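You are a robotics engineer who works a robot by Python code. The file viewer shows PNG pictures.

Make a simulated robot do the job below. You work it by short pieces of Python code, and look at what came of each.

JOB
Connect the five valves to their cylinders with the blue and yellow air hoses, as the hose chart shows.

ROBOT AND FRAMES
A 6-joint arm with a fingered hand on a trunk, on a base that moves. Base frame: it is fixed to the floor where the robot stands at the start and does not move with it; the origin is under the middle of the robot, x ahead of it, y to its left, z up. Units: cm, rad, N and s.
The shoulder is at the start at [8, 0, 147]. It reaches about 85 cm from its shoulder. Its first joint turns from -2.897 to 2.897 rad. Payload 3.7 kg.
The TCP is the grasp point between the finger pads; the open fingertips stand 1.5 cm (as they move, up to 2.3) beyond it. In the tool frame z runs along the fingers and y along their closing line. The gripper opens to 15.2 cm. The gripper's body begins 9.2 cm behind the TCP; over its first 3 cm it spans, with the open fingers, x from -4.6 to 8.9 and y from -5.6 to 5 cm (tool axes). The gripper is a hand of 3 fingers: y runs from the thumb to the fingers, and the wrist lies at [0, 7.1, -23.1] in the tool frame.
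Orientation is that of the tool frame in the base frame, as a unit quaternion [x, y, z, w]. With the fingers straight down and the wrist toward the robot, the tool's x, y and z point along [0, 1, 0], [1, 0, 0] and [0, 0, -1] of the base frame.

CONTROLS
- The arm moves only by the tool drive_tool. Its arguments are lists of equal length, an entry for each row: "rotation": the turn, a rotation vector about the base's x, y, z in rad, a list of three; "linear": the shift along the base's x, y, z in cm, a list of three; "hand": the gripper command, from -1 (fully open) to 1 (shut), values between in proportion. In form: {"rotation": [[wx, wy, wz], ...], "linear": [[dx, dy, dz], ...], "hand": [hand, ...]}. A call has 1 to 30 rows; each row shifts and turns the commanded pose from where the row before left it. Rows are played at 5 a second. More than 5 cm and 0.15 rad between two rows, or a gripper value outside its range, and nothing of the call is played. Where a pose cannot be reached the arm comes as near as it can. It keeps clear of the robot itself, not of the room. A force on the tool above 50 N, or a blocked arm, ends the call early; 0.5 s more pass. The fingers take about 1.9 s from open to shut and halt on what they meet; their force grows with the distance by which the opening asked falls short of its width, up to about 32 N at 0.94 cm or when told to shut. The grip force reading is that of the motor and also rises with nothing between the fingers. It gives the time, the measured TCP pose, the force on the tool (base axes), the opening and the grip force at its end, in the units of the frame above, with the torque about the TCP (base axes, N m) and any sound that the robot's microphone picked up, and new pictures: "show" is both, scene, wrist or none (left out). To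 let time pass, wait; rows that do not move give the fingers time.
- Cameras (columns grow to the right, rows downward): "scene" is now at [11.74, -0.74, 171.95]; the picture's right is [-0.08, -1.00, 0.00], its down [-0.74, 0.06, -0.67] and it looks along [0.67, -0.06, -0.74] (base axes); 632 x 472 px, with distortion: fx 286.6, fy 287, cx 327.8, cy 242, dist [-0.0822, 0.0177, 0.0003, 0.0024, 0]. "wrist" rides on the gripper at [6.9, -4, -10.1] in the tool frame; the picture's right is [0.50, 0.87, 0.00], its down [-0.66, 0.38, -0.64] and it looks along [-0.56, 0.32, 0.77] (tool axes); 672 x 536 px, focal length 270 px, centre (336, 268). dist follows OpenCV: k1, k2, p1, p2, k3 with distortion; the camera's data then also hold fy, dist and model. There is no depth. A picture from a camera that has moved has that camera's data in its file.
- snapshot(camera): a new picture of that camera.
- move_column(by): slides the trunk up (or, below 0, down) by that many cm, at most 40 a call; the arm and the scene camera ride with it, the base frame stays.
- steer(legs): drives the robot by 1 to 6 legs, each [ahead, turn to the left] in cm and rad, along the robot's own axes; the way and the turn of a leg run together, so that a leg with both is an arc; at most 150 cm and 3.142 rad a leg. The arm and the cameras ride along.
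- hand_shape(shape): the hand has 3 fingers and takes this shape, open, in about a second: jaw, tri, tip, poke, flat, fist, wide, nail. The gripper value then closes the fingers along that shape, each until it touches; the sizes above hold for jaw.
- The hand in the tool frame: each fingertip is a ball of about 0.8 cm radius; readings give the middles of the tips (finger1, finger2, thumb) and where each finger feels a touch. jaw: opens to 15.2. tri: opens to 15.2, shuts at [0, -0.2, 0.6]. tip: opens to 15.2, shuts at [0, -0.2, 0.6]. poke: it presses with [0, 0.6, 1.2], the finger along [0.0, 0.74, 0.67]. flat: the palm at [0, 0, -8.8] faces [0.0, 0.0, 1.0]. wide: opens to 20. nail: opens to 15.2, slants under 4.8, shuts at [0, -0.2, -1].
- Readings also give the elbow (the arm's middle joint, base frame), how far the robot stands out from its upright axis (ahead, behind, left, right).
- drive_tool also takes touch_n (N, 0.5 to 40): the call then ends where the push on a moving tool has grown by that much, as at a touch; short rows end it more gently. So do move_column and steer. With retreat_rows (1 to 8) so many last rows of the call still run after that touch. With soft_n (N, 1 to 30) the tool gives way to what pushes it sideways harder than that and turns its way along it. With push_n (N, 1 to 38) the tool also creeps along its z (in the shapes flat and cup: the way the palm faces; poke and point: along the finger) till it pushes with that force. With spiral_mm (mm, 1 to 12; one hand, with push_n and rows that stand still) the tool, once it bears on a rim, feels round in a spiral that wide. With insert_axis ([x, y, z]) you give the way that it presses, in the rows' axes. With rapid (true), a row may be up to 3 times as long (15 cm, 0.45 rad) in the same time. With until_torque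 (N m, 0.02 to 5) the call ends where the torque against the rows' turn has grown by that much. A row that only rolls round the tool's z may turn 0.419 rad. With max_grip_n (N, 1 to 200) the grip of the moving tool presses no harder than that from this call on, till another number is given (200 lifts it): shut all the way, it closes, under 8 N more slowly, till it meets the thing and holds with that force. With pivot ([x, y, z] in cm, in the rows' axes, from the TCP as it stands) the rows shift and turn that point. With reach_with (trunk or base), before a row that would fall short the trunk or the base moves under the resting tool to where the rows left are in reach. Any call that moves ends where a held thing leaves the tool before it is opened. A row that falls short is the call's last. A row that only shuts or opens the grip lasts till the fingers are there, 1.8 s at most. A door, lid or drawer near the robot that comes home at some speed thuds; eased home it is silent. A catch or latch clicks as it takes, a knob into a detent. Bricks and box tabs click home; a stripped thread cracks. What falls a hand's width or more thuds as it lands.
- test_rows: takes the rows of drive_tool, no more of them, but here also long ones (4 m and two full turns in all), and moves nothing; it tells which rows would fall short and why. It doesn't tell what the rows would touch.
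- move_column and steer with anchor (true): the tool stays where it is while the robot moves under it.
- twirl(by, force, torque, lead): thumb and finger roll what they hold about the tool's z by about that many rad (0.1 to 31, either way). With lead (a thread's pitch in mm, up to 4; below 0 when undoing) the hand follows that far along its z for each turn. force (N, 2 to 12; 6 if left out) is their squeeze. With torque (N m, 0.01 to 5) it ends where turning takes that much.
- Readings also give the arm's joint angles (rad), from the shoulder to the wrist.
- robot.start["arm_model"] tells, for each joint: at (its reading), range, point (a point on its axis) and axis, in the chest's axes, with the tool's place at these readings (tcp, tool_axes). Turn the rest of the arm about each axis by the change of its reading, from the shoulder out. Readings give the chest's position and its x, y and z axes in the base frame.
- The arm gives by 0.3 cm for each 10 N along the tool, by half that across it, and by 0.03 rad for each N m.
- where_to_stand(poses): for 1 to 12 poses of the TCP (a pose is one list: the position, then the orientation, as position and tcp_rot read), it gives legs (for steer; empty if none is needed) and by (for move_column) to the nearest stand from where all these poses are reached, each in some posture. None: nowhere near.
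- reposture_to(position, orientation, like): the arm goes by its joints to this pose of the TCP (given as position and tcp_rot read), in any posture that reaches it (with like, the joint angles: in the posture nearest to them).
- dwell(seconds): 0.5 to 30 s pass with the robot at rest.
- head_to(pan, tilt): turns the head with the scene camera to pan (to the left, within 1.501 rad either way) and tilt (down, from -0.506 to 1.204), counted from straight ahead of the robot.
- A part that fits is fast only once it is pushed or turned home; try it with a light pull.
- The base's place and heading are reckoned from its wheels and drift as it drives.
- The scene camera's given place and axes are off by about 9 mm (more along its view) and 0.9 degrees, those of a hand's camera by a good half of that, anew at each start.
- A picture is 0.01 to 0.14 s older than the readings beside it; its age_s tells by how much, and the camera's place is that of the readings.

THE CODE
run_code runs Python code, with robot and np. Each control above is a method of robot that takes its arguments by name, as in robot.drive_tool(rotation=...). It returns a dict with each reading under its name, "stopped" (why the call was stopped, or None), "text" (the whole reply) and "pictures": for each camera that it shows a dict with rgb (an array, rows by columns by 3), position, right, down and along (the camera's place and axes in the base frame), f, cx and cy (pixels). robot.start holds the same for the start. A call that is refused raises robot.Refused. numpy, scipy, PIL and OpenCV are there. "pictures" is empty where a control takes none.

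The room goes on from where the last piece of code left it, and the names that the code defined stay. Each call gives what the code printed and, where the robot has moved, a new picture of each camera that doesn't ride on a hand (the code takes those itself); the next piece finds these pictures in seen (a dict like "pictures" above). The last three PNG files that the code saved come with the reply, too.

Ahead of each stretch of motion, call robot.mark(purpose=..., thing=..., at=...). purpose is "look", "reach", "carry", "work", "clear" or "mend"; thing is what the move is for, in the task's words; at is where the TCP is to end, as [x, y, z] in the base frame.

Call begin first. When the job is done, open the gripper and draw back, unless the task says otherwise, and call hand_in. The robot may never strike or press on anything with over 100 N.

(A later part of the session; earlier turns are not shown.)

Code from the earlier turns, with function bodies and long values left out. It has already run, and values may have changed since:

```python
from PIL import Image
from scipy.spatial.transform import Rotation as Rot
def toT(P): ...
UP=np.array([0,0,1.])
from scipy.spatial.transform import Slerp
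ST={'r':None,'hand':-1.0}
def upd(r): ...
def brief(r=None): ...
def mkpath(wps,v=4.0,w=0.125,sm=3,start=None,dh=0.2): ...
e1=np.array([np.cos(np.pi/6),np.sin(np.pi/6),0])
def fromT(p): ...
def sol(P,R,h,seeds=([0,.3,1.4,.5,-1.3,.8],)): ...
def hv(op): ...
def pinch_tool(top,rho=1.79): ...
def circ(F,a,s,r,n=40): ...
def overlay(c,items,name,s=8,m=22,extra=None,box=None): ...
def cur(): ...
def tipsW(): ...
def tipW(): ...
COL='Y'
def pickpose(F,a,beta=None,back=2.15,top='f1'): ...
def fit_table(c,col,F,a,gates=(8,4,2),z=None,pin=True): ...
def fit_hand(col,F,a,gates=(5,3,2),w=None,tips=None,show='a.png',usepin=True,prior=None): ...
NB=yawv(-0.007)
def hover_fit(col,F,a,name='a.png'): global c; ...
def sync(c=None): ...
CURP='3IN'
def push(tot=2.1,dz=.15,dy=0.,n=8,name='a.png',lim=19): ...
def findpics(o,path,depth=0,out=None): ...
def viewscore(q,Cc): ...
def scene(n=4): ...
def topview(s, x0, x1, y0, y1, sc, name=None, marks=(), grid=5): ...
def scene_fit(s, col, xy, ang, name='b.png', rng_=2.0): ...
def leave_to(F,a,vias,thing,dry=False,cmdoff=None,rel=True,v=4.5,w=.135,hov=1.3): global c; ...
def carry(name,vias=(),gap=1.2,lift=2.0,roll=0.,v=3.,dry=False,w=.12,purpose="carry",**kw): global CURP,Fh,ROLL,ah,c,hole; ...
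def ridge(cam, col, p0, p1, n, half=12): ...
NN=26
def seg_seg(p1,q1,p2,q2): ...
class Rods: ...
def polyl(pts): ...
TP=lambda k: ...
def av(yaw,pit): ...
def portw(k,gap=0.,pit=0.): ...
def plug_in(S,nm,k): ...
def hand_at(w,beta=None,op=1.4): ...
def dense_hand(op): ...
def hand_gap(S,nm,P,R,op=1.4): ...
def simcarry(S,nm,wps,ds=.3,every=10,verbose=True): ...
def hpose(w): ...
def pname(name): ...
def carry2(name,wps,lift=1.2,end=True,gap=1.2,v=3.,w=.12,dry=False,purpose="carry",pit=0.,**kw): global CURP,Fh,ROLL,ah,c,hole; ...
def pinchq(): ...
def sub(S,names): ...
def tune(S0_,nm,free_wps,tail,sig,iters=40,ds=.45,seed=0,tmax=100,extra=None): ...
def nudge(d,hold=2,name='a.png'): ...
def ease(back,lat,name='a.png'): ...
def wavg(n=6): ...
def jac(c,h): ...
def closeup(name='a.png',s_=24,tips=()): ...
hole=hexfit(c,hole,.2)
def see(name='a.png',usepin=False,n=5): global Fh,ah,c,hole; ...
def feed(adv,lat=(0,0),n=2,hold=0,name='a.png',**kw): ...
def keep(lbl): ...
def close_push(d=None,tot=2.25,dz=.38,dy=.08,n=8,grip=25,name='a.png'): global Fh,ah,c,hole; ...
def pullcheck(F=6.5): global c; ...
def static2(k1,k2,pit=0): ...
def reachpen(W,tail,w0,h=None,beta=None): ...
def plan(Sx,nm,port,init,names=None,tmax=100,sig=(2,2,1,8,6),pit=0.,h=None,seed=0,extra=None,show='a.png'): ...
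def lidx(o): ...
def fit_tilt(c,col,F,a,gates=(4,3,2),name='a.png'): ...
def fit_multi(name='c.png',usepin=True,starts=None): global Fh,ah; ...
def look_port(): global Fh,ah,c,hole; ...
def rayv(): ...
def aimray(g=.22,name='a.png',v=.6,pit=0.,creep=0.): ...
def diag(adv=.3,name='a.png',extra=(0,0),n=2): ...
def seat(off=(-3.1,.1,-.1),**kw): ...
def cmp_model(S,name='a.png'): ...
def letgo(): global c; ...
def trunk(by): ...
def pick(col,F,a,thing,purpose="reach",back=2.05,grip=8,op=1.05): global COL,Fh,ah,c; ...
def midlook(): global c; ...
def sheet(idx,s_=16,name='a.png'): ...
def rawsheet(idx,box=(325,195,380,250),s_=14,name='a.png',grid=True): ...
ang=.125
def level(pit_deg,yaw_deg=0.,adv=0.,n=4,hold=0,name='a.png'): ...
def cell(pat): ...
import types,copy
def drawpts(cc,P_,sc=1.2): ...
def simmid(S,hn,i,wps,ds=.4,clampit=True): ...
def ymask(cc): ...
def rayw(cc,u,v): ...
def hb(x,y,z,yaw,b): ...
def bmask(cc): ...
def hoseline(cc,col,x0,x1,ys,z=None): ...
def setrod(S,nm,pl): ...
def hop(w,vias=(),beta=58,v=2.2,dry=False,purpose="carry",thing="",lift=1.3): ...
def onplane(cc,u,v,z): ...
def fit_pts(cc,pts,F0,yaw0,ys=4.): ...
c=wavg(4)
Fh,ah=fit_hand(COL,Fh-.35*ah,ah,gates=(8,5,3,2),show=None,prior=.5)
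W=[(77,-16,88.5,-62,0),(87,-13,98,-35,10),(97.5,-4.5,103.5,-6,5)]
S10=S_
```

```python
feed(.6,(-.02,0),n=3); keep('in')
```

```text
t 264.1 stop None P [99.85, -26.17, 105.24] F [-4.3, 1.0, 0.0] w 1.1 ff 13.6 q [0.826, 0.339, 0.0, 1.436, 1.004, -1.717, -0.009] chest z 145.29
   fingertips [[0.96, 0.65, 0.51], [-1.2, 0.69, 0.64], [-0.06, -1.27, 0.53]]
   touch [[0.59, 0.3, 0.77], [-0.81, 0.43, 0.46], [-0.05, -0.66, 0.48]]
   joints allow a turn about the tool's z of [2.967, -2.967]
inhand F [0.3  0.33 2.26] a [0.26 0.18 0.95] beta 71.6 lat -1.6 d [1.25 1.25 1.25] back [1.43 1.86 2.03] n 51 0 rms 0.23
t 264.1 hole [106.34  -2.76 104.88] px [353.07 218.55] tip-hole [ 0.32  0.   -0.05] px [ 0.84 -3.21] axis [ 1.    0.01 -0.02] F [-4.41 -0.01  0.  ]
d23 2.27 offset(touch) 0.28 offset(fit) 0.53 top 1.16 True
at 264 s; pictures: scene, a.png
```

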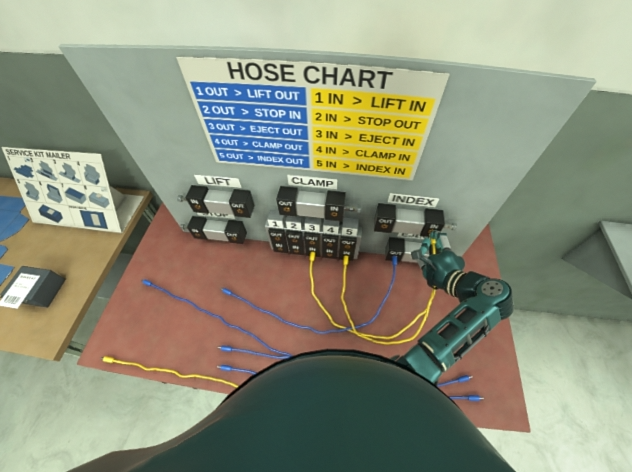

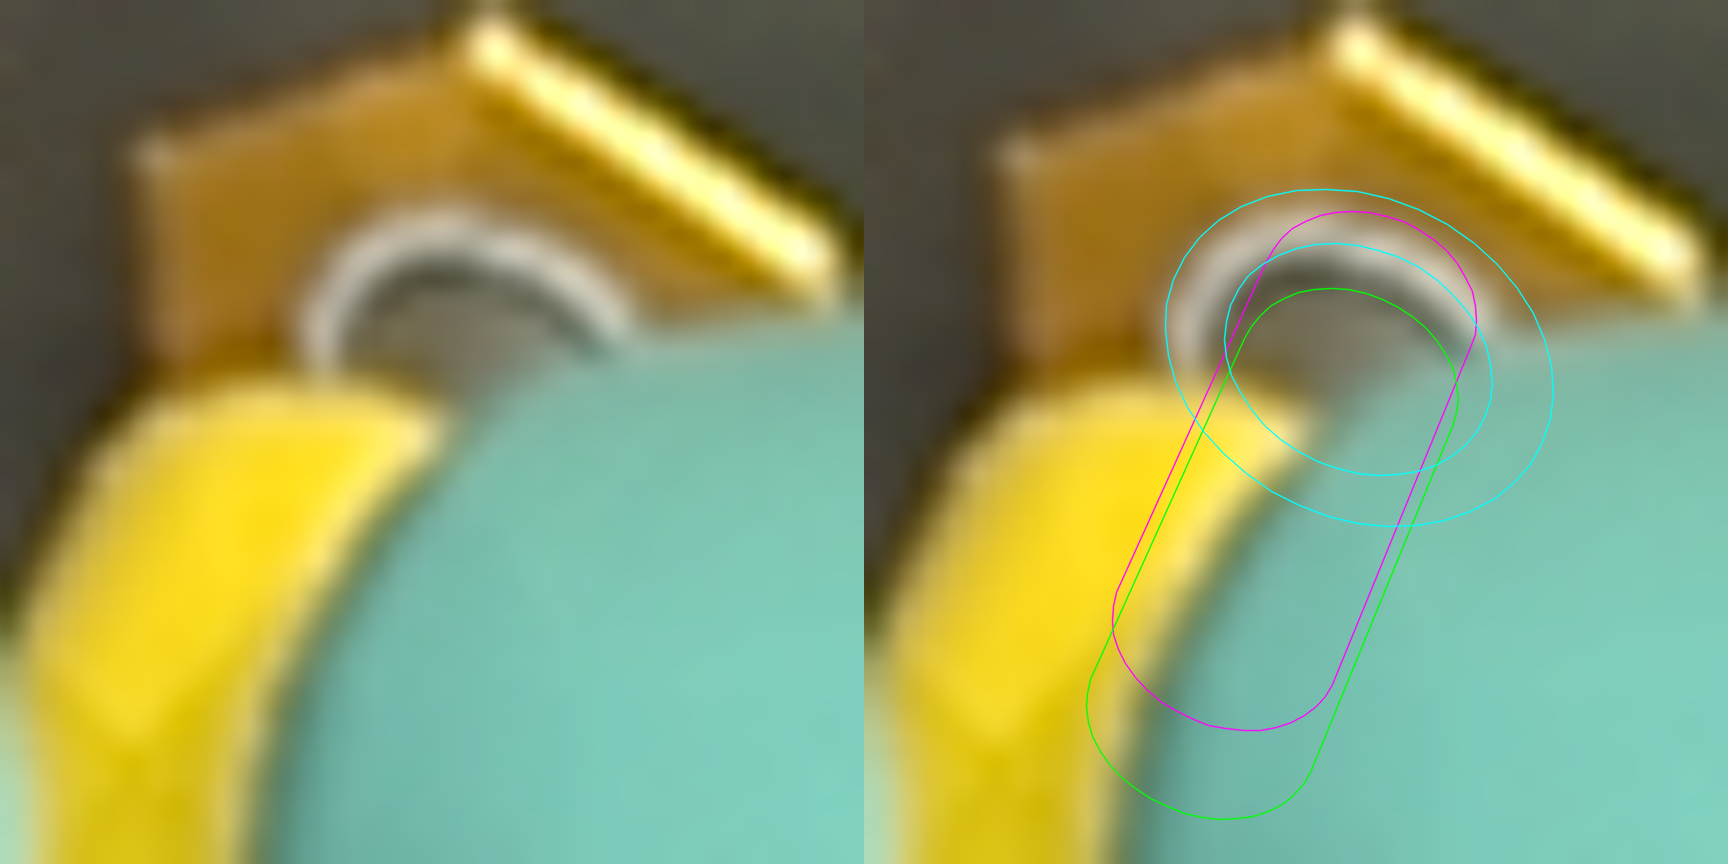

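```python
def push_home(tot=None,grip=25,n=7,name='a.png'):
    global Fh,ah,c
    f=np.array(ST['r'].get('mean force',ST['r']['force'])); dep=(tipW()-hole)@NB
    tot=2.51-dep+(f@NB)/15.5 if tot is None else tot; dd=tot*(NB+.165*UP+.035*np.cross(UP,NB)); print('travel',round(tot,2))
    robot.mark(purpose="work",thing="press home: "+pname(CURP),at=(cur()[0]+(1.3-dep)*NB).tolist())
    lin=[(dd*.04).tolist()]+[(dd*.96/n).tolist()]*n+[[0,0,0]]*2
    r=upd(robot.drive_tool(rotation=[[0,0,0]]*len(lin),linear=lin,hand=[1.]*len(lin),max_grip_n=grip)); brief()
    c=wavg(4); P,R=cur(); Fh,ah=fit_hand(COL,R.T@(hole-.1*NB-P),R.T@NB,usepin=False,show=None)
    print('tip-hole',toT(tipW()-hole),'axis',toT(R@ah),'F',toT(np.array(r.get('mean force',r['force']))),'HEARD',r.get('heard'))
    overlay(c,[(P+R@Fh,R@ah)],name,9,box=(290,180,400,295),extra=[circ(hole,NB,0,.31)]); keep('home')
    if r.get('heard')=='snap': pullcheck()
    else: print('NO SNAP')
hole=fromT([106.34,-2.76,104.78]); push_home()
```

```text
travel 1.91
t 266.3 stop None P [100.76, -26.36, 105.43] F [-17.8, 4.2, 0.1] w 1.16 ff 25.2 q [0.801, 0.367, 0.0, 1.396, 0.997, -1.696, 0.002] chest z 145.29
   mean force [-18.33, 5.18, -0.53]
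   fingertips [[0.92, 0.5, 0.39], [-1.2, 0.69, 0.64], [-0.06, -1.27, 0.53]]
   touch [[0.44, 0.26, 0.75], [-0.85, 0.48, 0.57], [-0.18, -0.66, 0.39]]
   joints allow a turn about the tool's z of [2.967, -2.967]
   heard snap
inhand F [0.14 0.27 2.17] a [0.2  0.17 0.96] beta 75.1 lat -3.0 d [1.23 1.24 1.24] back [1.52 1.67 1.89] n 47 0 rms 0.26
tip-hole [ 1.16  0.02 -0.01] axis [ 1.   -0.01 -0.09] F [-19.03   0.86  -0.53] HEARD snap
t 267.9 stop None P [100.7, -26.2, 105.42] F [4.5, -1.0, -0.2] w 1.09 ff 24.9 q [0.812, 0.349, 0.0, 1.429, 1.004, -1.705, -0.002] chest z 145.21
   mean force [3.67, -1.77, -0.69]
   fingertips [[0.9, 0.49, 0.51], [-1.2, 0.69, 0.64], [-0.06, -1.27, 0.53]]
   touch [[0.52, 0.33, 0.65], [-0.87, 0.41, 0.46], [-0.08, -0.79, 0.48]]
   joints allow a turn about the tool's z of [2.967, -2.967]
pull [ 3.98 -0.89 -0.69] moved [-0.16  0.06  0.01]
at 268 s; pictures: scene, a.png
```

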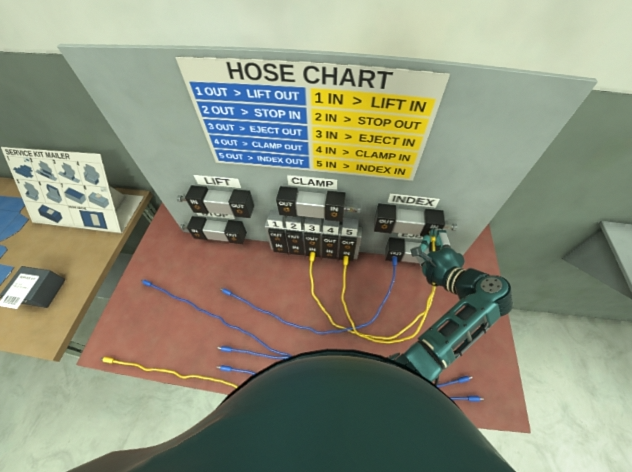

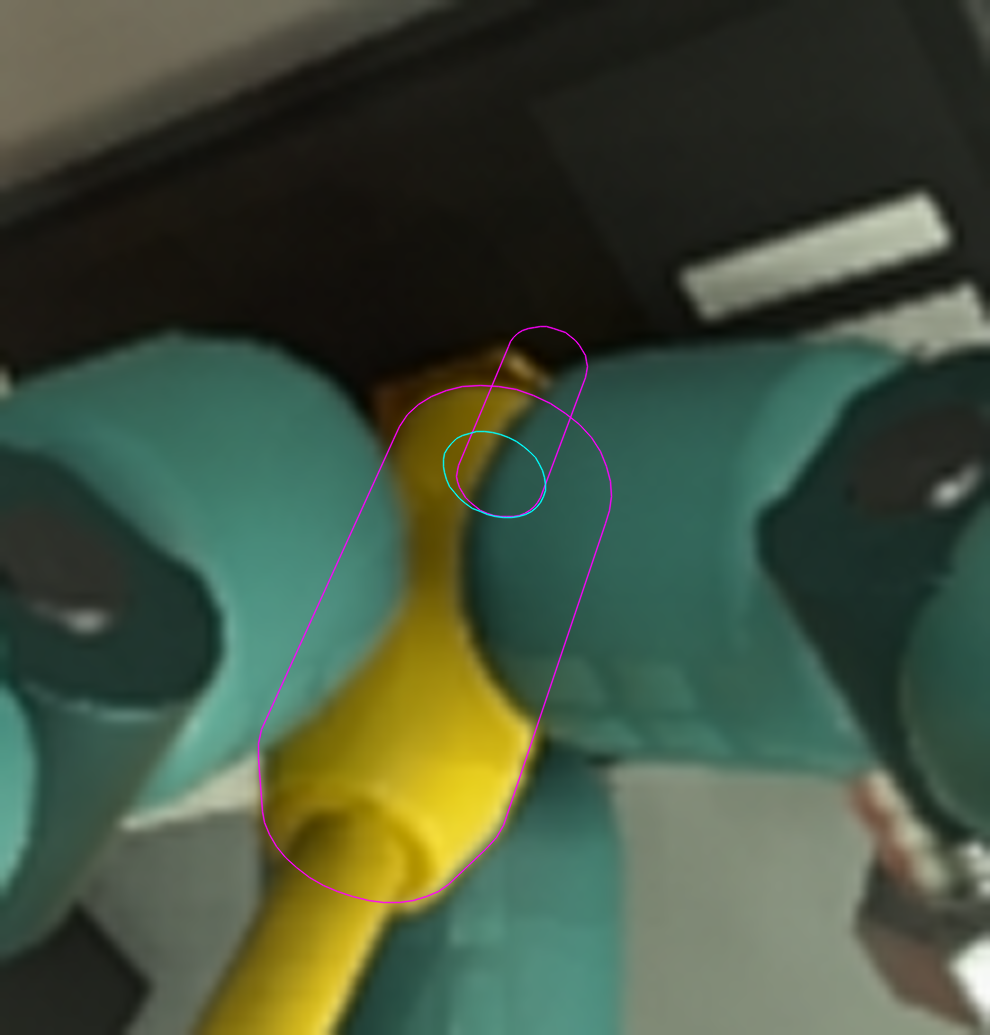

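```python
s=scene(); topview(s,58,112,-36,98,11,'a.png'); cmp_model(S10,'b.png')
F2R,a2R=scene_fit(s,'B',(75,-18),-72,name='c.png'); F4R,a4R=scene_fit(s,'B',(68.3,-20.1),-90,name=None)
```

```text
scene plug [ 73.61 -17.79] -72.7 cost 0.012
scene plug [ 68.52 -20.18] -87.1 cost 0.012
at 268 s; pictures: a.png, b.png, c.png
```

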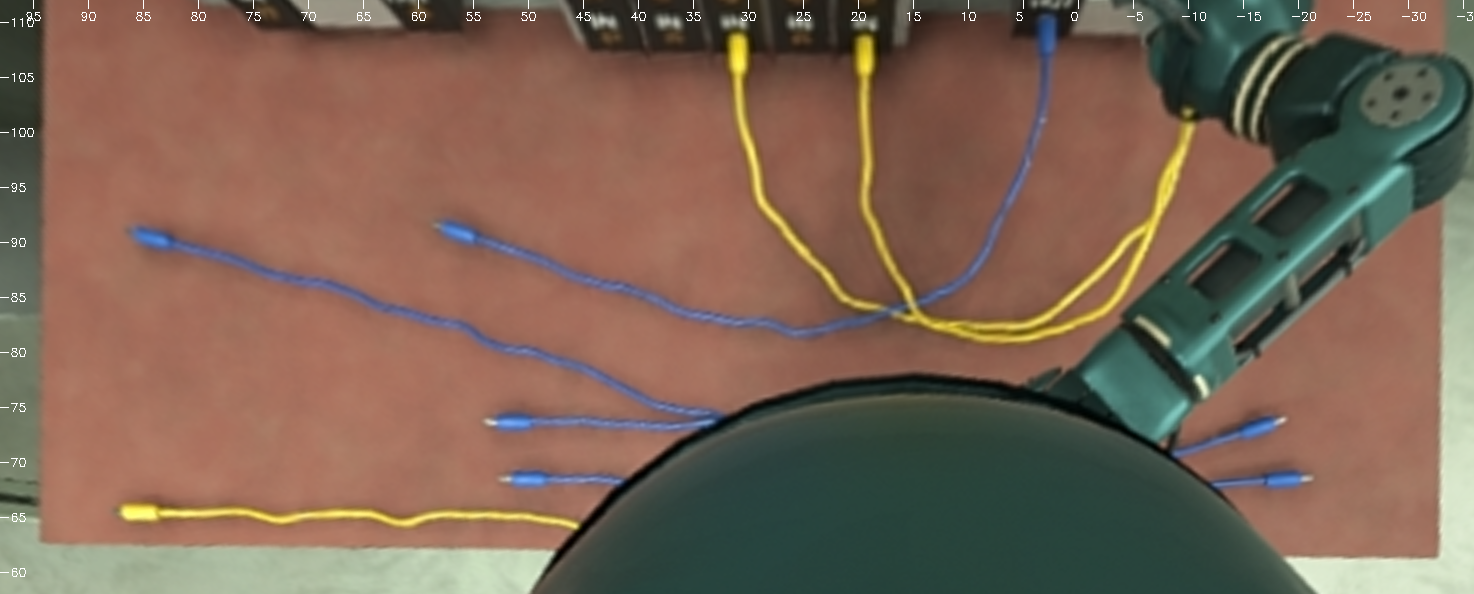

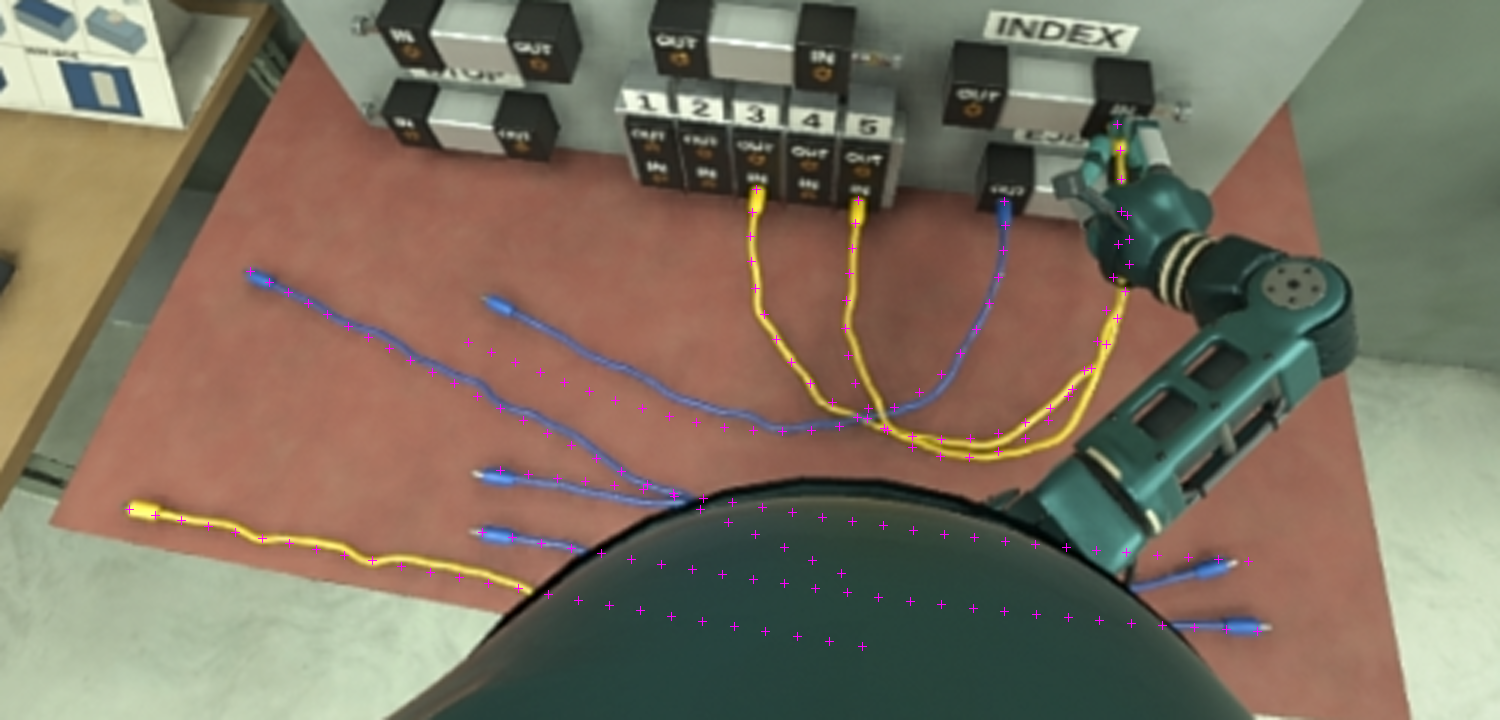

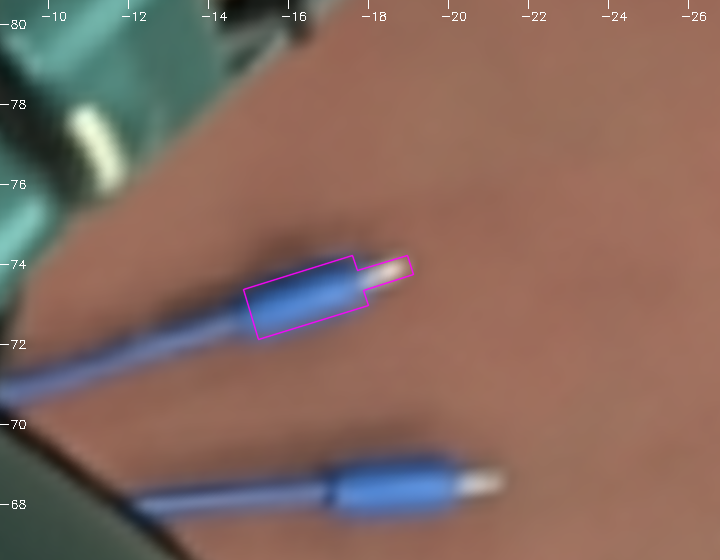

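```python
S11=copy.deepcopy(S10)
setrod(S11,'B2',[(73.6,52.8),(73.5,43),(73.4,34,82.7),(72.5,22,82.7),(70.3,10),(69.3,0),(70.6,-9),(73.61,-17.79)])
h_=S11.names.index('B1'); xb=S11.x[h_*NN:(h_+1)*NN]
setrod(S11,'B1',[(91.4,57.3),(86.5,45),(83,33),(81.8,25),(83.5,17.5,83.1)]+[tuple(p_) for p_ in xb[-9:]])
for i_ in range(5): S11.step()
ims=[]
for nm,sup in (('B2R',(68.4,-18.5,84.1,-85,0)),('B4R',(73.1,-16.2,84.1,-74,0))):
    S_=copy.deepcopy(S11); F_,a_=S_.pose(nm); w0=np.r_[F_-2*a_,ang(a_)]
    o=simcarry(S_,nm,[tuple(w0+[0,0,2,0,3]),tuple(np.array(sup)+[0,0,.5,0,0]),sup,tuple(np.array(sup)+[0,0,1.5,0,0]),(76,-13,90,-68,0),(87,-4,99.5,-35,8),(97.5,7.5,104,-8,4),portw('INDEX_OUT',3,1),portw('INDEX_OUT',0,0)],every=25); plug_in(S_,nm,'INDEX_OUT'); ims.append(S_.draw(None,o[:,:3],sc=7))
    F_,a_=S_.pose(nm[:2]+'L'); print(F_,ang(a_)); globals()['S12'+nm]=S_
Image.fromarray(np.hstack(ims)).save('a.png')
for w,b in (((68.4,-18.2,83,-87,0),54),((68.4,-18.5,83.6,-85,0),63),((68.4,-18.5,83.6,-78,0),63),((73,-15.8,83,-73,0),54)): print(w,b,sol(*hand_at(np.array(w,float),beta=np.radians(b)),145.25))
```

```text
B2 len 71.6
B1 len 71.1
   x    y    z  yaw pit | axial left up  Mnose Myaw gap_mm
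[[  73  -16   83  -77    2    1   -4  -20   43   -4    2]
 [  68  -18   84  -85    0  -26    8  -30  137  -95    6]
 [  73  -15   88  -75    0   43  -10  -22  209   43   53]
 [  78  -11   92  -62    2   31  -12  -25  257   76   45]
 [  83   -7   96  -47    5   15  -10  -31  302   43   22]
 [  88   -3  100  -33    8    7   -8  -32  307   18    9]
 [  93    2  102  -21    6    4   -8  -33  319   21   31]
 [  97    7  104   -8    4   -5   -2  -41  362  -32   68]
 [ 103   10  105    0    0   -8    5  -47  408 -102   78]]
[73.8  54.99 82.58] [84.93  2.22]
   x    y    z  yaw pit | axial left up  Mnose Myaw gap_mm
[[  68  -18   83  -89    2   -5    0  -20   42    0    3]
 [  73  -16   84  -74    0   29   -5  -24  130   23    3]
 [  76  -13   90  -68    0   36   -7  -24  234   64   59]
 [  81   -9   94  -54    3   15   -7  -31  277   40   25]
 [  85   -5   98  -40    7   -6   -2  -38  303  -22   14]
 [  90    0  101  -27    7   -5   -2  -39  331  -26   13]
 [  95    5  103  -14    5   -6    0  -42  369  -43   51]
 [ 100   10  105    0    1   -7    4  -47  411  -89   83]
 [ 103   10  105    0    0  -12    8  -50  415 -125   78]]
[66.34 53.4  82.58] [101.27   2.35]
(68.4, -18.2, 83, -87, 0) 54 [ 1.31 -0.14  1.43  0.7  -0.78  0.59]
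(68.4, -18.5, 83.6, -85, 0) 63 [ 1.32 -0.17  1.36  0.9  -0.63  0.27]
(68.4, -18.5, 83.6, -78, 0) 63 [ 1.43 -0.15  1.35  0.97 -0.8   0.08]
(73, -15.8, 83, -73, 0) 54 [ 1.27 -0.14  1.43  0.78 -0.91  0.39]
at 268 s; pictures: a.png
```

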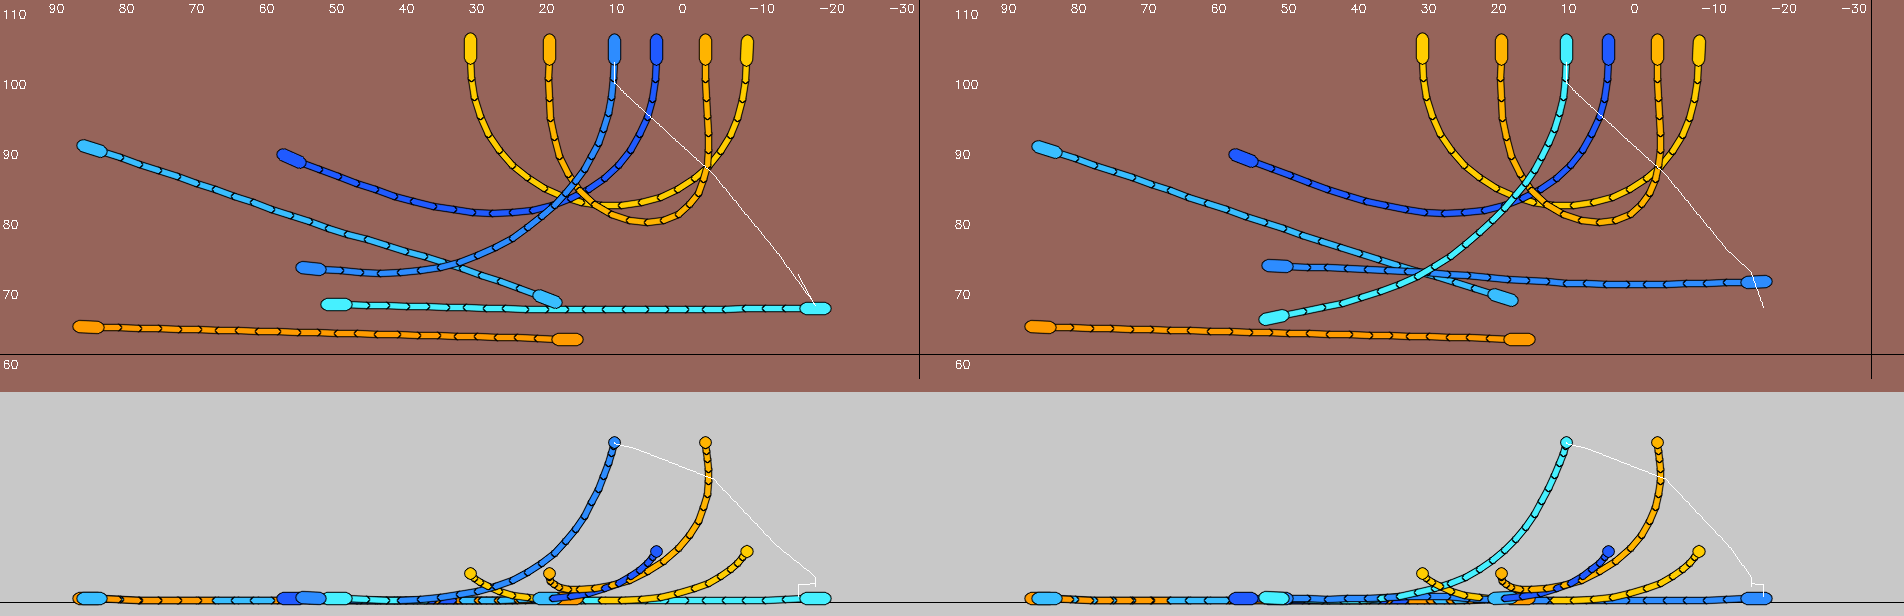

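```python
def gaps(S,X,op=3.0,skip=()):
    out=[]; k=np.array([S.names[i//NN] not in skip for i in S.e]); e=S.e[k]; Q=np.vstack([S.x[e]*(1-t)+S.x[e+1]*t for t in (0,.33,.67)]); rr_=np.tile(S.rad[k],3); hp=dense_hand(op)
    for x_ in X:
        W_=toT(x_[:3]+hp[:,:3]@Rot.from_quat(x_[3:7]).as_matrix().T); out.append((np.linalg.norm(W_[:,None]-Q[None],axis=2)-hp[:,3:4]-rr_[None]).min())
    return np.round(out,1)
def leavepath(F,a,vias,v=4.5,w=.135,hov=1.3,rel=True):
    P,R=cur(); Pg,Rg=pickpose(F,a); sl=Slerp([0,1],Rot.from_matrix([R,Rg]))
    wps=[(fromT(p_),sl(t).as_matrix() if np.isscalar(t) else t,None,v) for i,(p_,t) in enumerate(vias)]+[(Pg+(hov+2.2)*UP,Rg,None,v),(Pg+hov*UP,Rg,None,1.5)]
    return mkpath(wps,w=w,start=(P-2.6*NB+2.2*UP,R) if rel else None)
vias=[([95,-8,109],.1),([82,-15,99],.6)]
print(gaps(S11,leavepath(F2R,a2R,vias))); leave_to(F2R,a2R,vias,'',dry=True)
```

```text
[1.3 1.4 2.1 3.7 5.  5.6 5.9 6.5 7.2 7.8 8.4 6.2 3.7 2.  1.2 0.9]
[[  0.82   0.34   1.44   1.    -1.71   0.     0.   103.78  -2.57 105.42   0.18  20.95]
 [  0.83   0.33   1.47   1.01  -1.73   0.01   0.   103.24  -2.59 105.65   0.72  21.18]
 [  0.86   0.3    1.59   1.03  -1.81   0.07   0.   101.32  -2.59 107.6    2.65  23.13]
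 [  0.96   0.28   1.66   1.04  -1.86   0.11   0.    98.15  -5.3  108.29   5.79  23.81]
 [  1.1    0.2    1.76   1.03  -1.86   0.18   0.    92.5   -9.35 107.08  11.43  22.65]
 [  1.19   0.08   1.81   0.96  -1.74   0.24   0.    87.55 -12.01 103.27  16.51  18.99]
 [  1.26  -0.02   1.81   0.88  -1.58   0.3    0.    82.68 -14.38  99.25  21.46  15.13]
 [  1.28  -0.11   1.76   0.8   -1.35   0.37   0.    78.22 -15.3   94.22  24.27  10.14]
 [  1.28  -0.17   1.65   0.74  -1.1    0.45   0.    74.32 -15.61  89.03  25.69   5.  ]
 [  1.27  -0.16   1.53   0.74  -0.97   0.45   0.    72.97 -15.72  85.85  26.23   1.85]
 [  1.27  -0.16   1.51   0.75  -0.96   0.43   0.    72.97 -15.72  85.38  26.23   1.38]]
at 268 s; pictures: none, as the robot has not moved
```

```python
leave_to(F2R,a2R,vias,"the right plug of a blue hose, for INDEX OUT")
F,a=hover_fit('B',F2R,a2R)
F4R,a4R,q_,e_=fit_table(c,'B',F4R,a4R,gates=(14,9,5,3,2)); print('rest',toT(F4R),ang(toT(a4R)),e_,len(q_)); overlay(c,[(F,a),(F4R,a4R,q_)],'b.png',5,45)
```

```text
t 274.3 stop None P [67.39, -31.87, 85.37] F [0.7, 0.0, 0.4] w 2.71 ff 0.1 q [1.26, -0.157, 0.0, 1.499, 0.749, -0.939, 0.435] chest z 145.34
   fingertips [[1.82, 1.01, 0.69], [-1.85, 1.15, 0.6], [-0.01, -2.06, 0.62]]
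   joints allow a turn about the tool's z of [1.571, -4.363]
plug [ 73.32 -17.83  82.56] [ 0.33 -0.94  0.  ] 0.49 111
rest [ 68.36 -20.12  82.56] [-84.97   0.  ] 0.4041214661829846 76
at 274 s; pictures: scene, c.png, a.png, b.png
```

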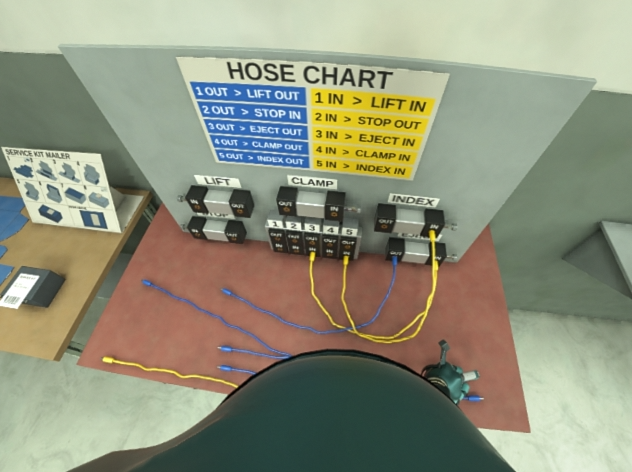

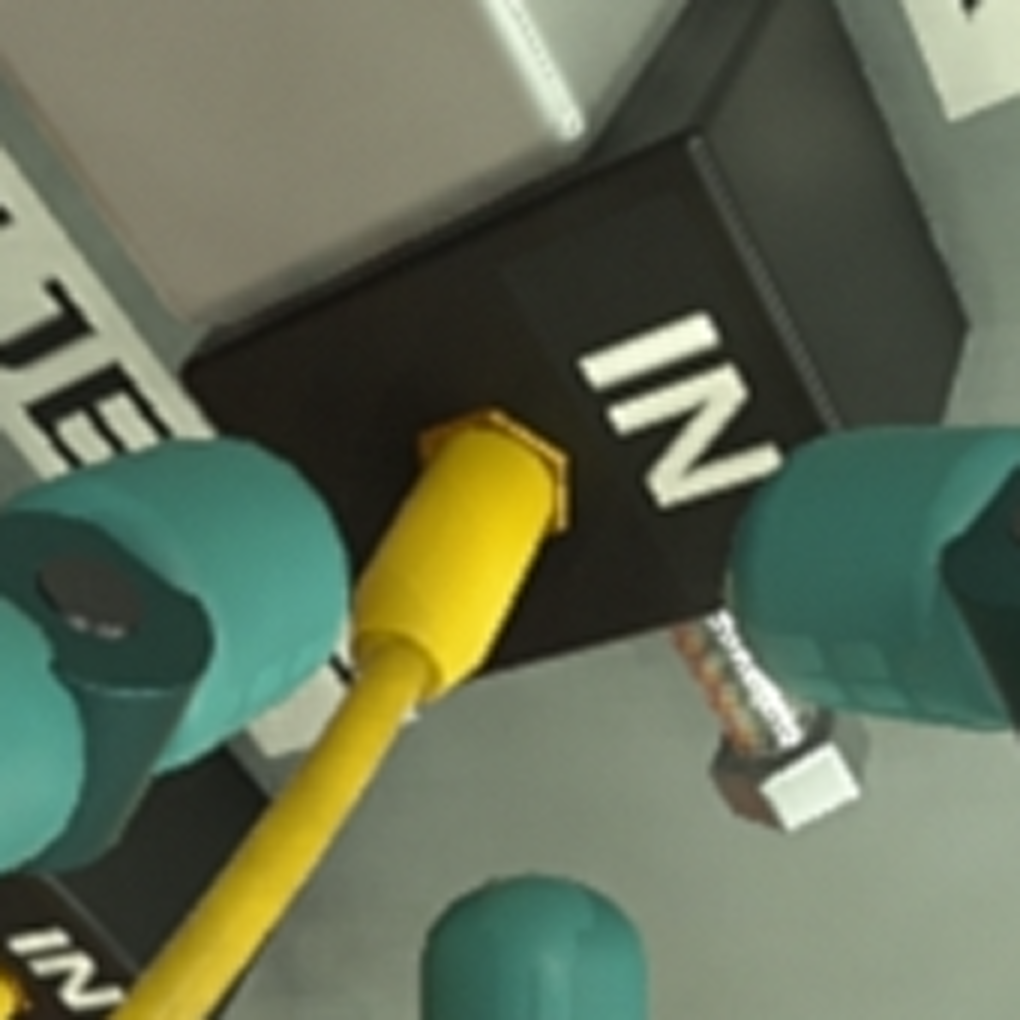

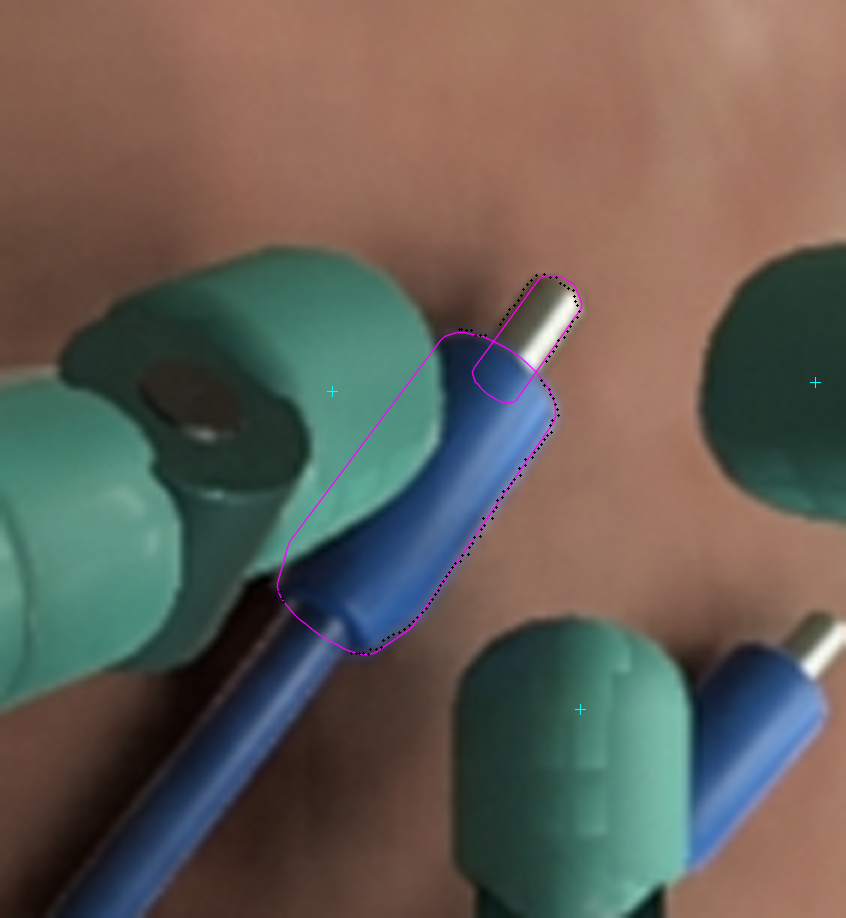

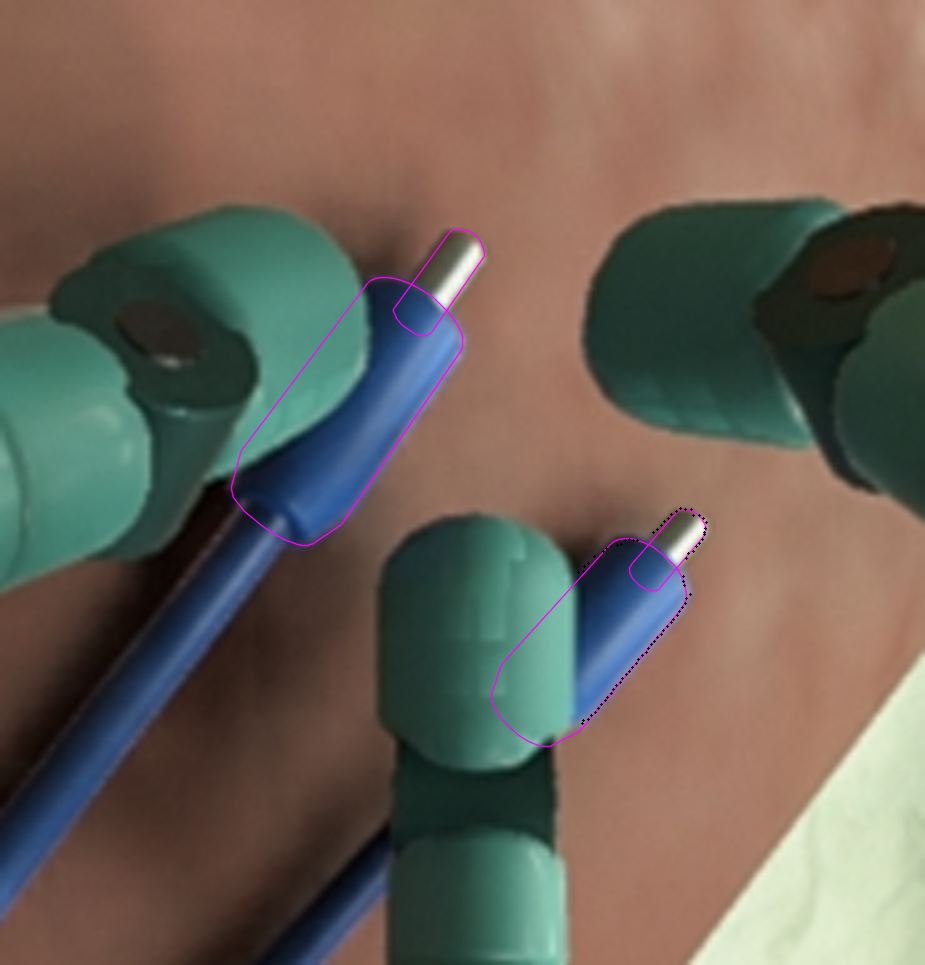

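```python
def boost(cc): cb=dict(cc); cb['rgb']=(np.clip(cc['rgb']/170.,0,1)**.6*255).astype(np.uint8); return cb
def over_rest(Fs,as_,thing,dyaw=0.,behind=1.6,z=84.9,beta=63,dry=False,vias=None,v=2.0):
    global c,Fh,ah
    G=toT(Fs-behind*as_); P,R=cur(); G0=toT(P+R@pinch_tool('f1',1.6))
    vias=vias or [((G0[0]*.6+G[0]*.4,G0[1]*.6+G[1]*.4,z),.4)]
    r=hop((G[0],G[1],z,ang(toT(as_))[0]+dyaw,0),vias=vias,beta=beta,thing=thing,dry=dry,v=v)
    if dry or r['stopped']: return
    c=wavg(4); Fh,ah=fit_hand(COL,Fh,ah,gates=(5,3,2),show=None,prior=.25); pinchq(); keep('over rest'); show_rest(Fs,as_)
def show_rest(Fs,as_):
    P,R=cur(); overlay(boost(c),[(Fs,as_),(P+R@Fh,R@ah)],'a.png',8,box=(245,195,385,340))
    G=P+R@(Fh-2.1*ah); print('pinch',toT(G),ang(toT(R@ah)),'rest is left by',((Fs-G)@np.cross(UP,as_)).round(2),'behind its front',((Fs-G)@as_).round(2),'tips z',tipsW()[1:,2])
pick('B',F,a,"the right plug of a blue hose, for INDEX OUT")
over_rest(F4R,a4R,"the blue plug: rest it on the sleeve beside it for a firm grip",dyaw=4)
```

```text
t 276.2 stop None P [67.05, -32.21, 83.81] F [0.0, 0.8, 9.7] w 1.65 ff 8.3 q [1.3, -0.119, 0.0, 1.396, 0.803, -0.946, 0.318] chest z 145.35
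   mean force [-0.49, 1.0, 9.51]
   fingertips [[0.58, 0.36, 0.11], [-1.26, 0.68, 0.56], [-0.03, -1.37, 0.44]]
   touch [[0.15, 0.09, 0.94], [-1.23, 0.25, 0.57], [-0.42, -1.04, 0.69]]
   joints allow a turn about the tool's z of [1.571, -4.189]
tips [[72.79, -16.52, 84.24], [71.51, -16.46, 82.82], [73.74, -15.61, 82.92]]
inhand F [0.16 0.2  2.14] a [0.47 0.32 0.83] beta 55.7 lat -2.3 d [1.51 1.2  1.2 ] back [1.43 1.82 1.99] n 43 31 rms 0.29
d23 2.39 offset(touch) -0.22 offset(fit) -0.12 top 0.68 True
t 278.1 stop None P [62.16, -33.19, 85.75] F [0.1, -0.4, 0.5] w 1.53 ff 3.2 q [1.386, -0.18, 0.0, 1.436, 0.888, -0.771, 0.225] chest z 145.32
   fingertips [[0.82, 0.35, 0.4], [-1.39, 0.84, 0.56], [-0.02, -1.49, 0.56]]
   touch [None, [-1.17, 0.29, 0.59], [-0.44, -0.97, 0.58]]
   joints allow a turn about the tool's z of [1.396, -4.189]
inhand F [0.05 0.17 2.34] a [0.47 0.3  0.83] beta 56.4 lat -1.4 d [1.72 1.37 1.37] back [1.2  1.96 2.01] n 54 24 rms 0.31
d23 2.7 offset(touch) -0.09 offset(fit) -0.23 top 0.89 False
pinch [ 68.01 -18.24  84.64] [-82.2    6.12] rest is left by 0.18 behind its front 1.91 tips z [84.88 84.89]
at 278 s; pictures: scene, c.png, a.png
```

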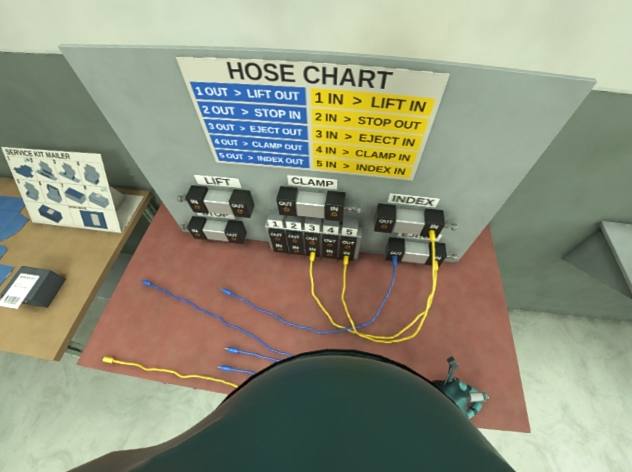

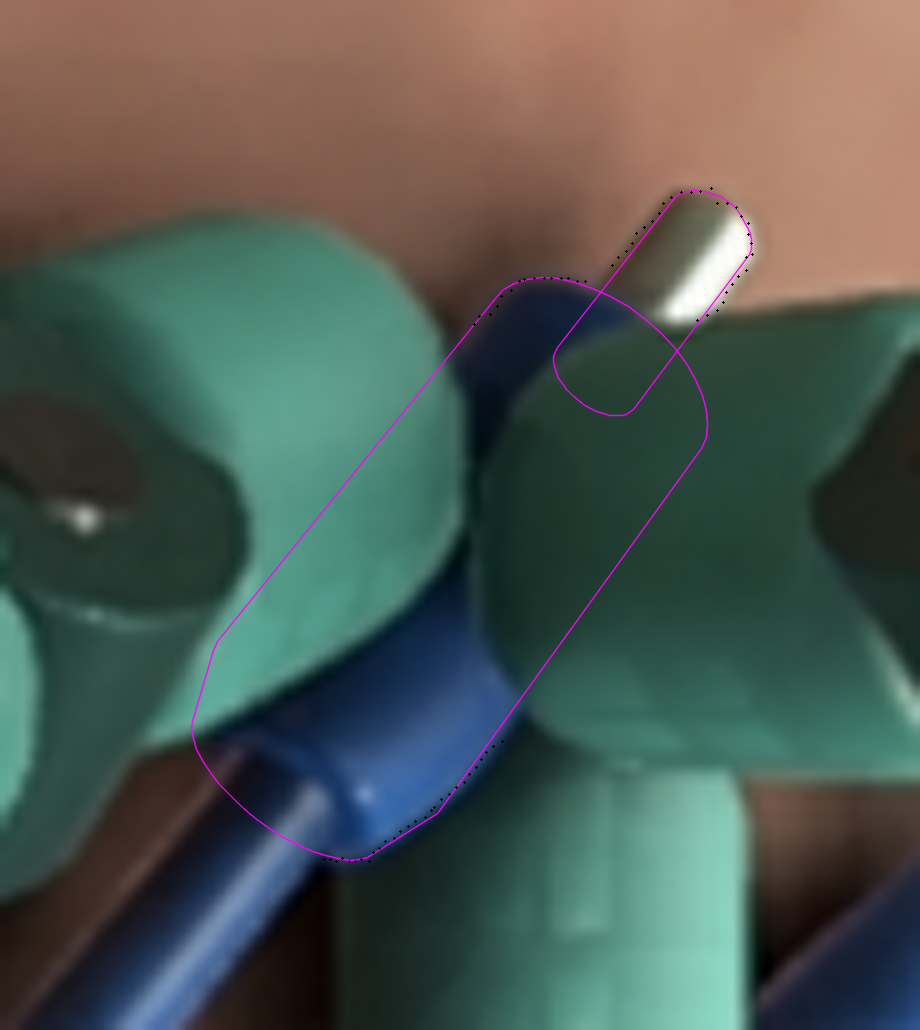

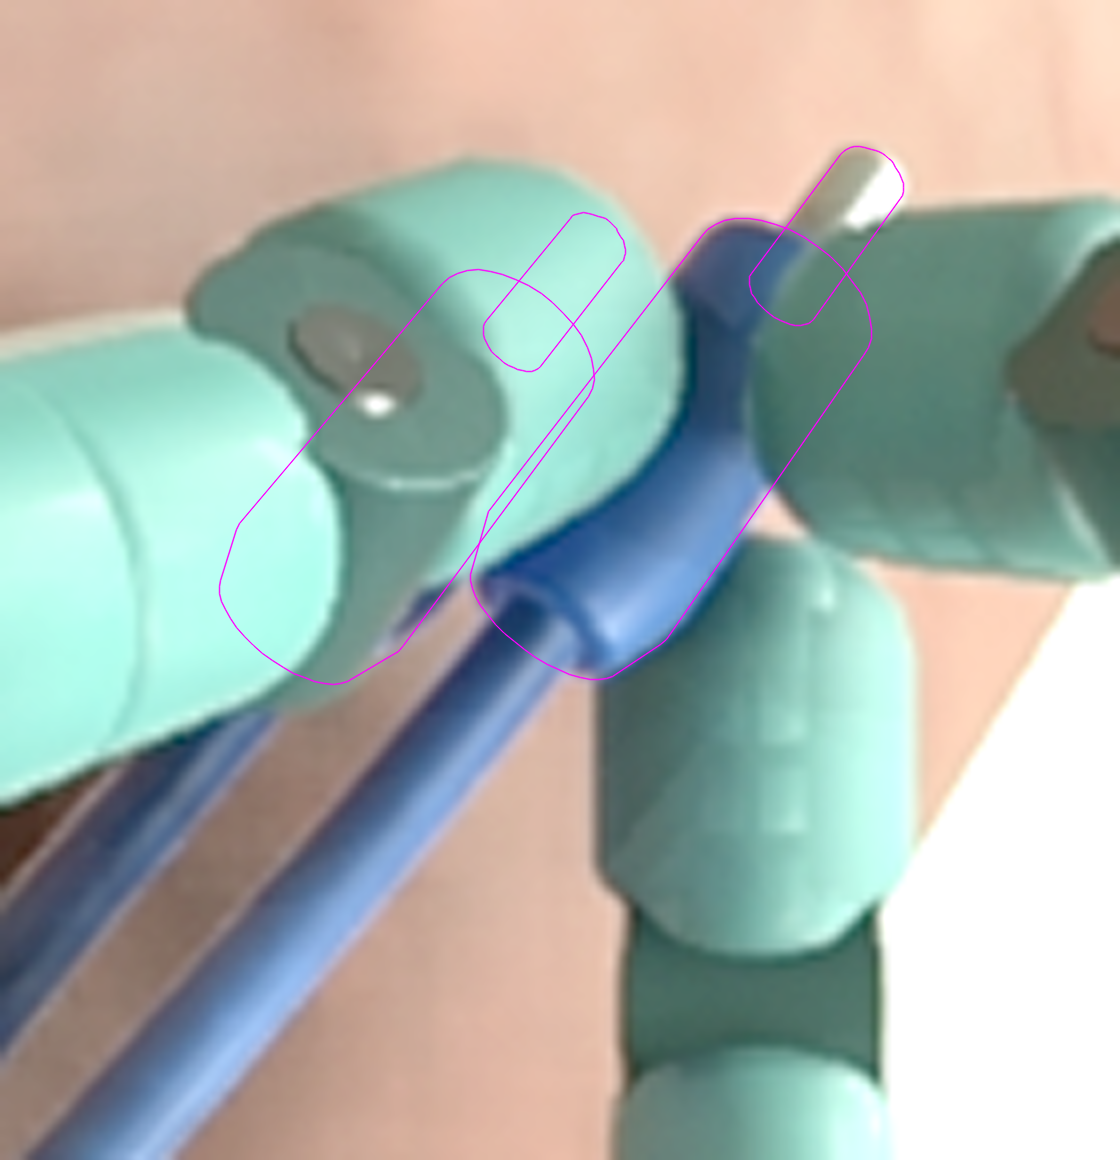

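```python
def deepen(Fs,as_,zend=83.52,behind=1.65,extra=0.,grip=14):
    global c,Fh,ah
    P,R=cur(); G=P+R@(Fh-2.1*ah); l_=np.cross(UP,as_); d=((Fs-G)@l_+extra)*l_+(0 if behind is None else ((Fs-G)@as_-behind))*as_
    dz=zend-tipsW()[1:,2].mean(); top=dz+.62
    lin=[(d+UP*top*.45).tolist(),(UP*top*.55).tolist(),[0,0,-.31],[0,0,-.31],[0,0,0],[0,0,0],[0,0,0]]
    r=upd(robot.drive_tool(rotation=[[0,0,0]]*7,linear=lin,hand=[ST['hand']]*2+[hv(2.0)]*3+[1.,1.],max_grip_n=grip)); ST['hand']=1.; brief(); c=wavg(4)
    fit_multi(None,starts=[(FT+d_*aT,aT) for d_ in (-.2,0,.2)]+[(Fh+.5*e1,ah)]); P,R=cur(); pinchq(); keep('tripod')
    overlay(boost(c),[(P+R@Fh,R@ah)],'a.png',8,box=(265,195,390,325))
FT,aT=np.array([.35,.37,2.25]),np.array([.27,.21,.94]); aT/=np.linalg.norm(aT)
deepen(F4R,a4R)
```

```text
t 280.3 stop None P [62.36, -33.67, 84.58] F [-0.1, -0.9, 0.3] w 1.22 ff 9.6 q [1.377, -0.148, 0.0, 1.347, 0.934, -0.731, 0.166] chest z 145.32
   mean force [-0.05, 0.54, 1.28]
   fingertips [[1.21, 0.71, 0.52], [-1.28, 0.72, 0.61], [0.03, -1.22, 0.6]]
   touch [[0.56, 0.65, 0.81], [-0.73, 0.35, 0.62], [-0.08, -0.65, 0.49]]
   joints allow a turn about the tool's z of [1.396, -4.189]
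inhand F [0.01 0.03 1.26] a [0.67 0.3  0.68] beta 43.2 lat 4.2 d [1.48 1.16 1.16] back [-0.49  1.1   0.82] n 35 20 rms 0.29
d23 2.34 offset(touch) 0.2 offset(fit) -0.0 top 1.4 True
at 281 s; pictures: scene, a.png
```

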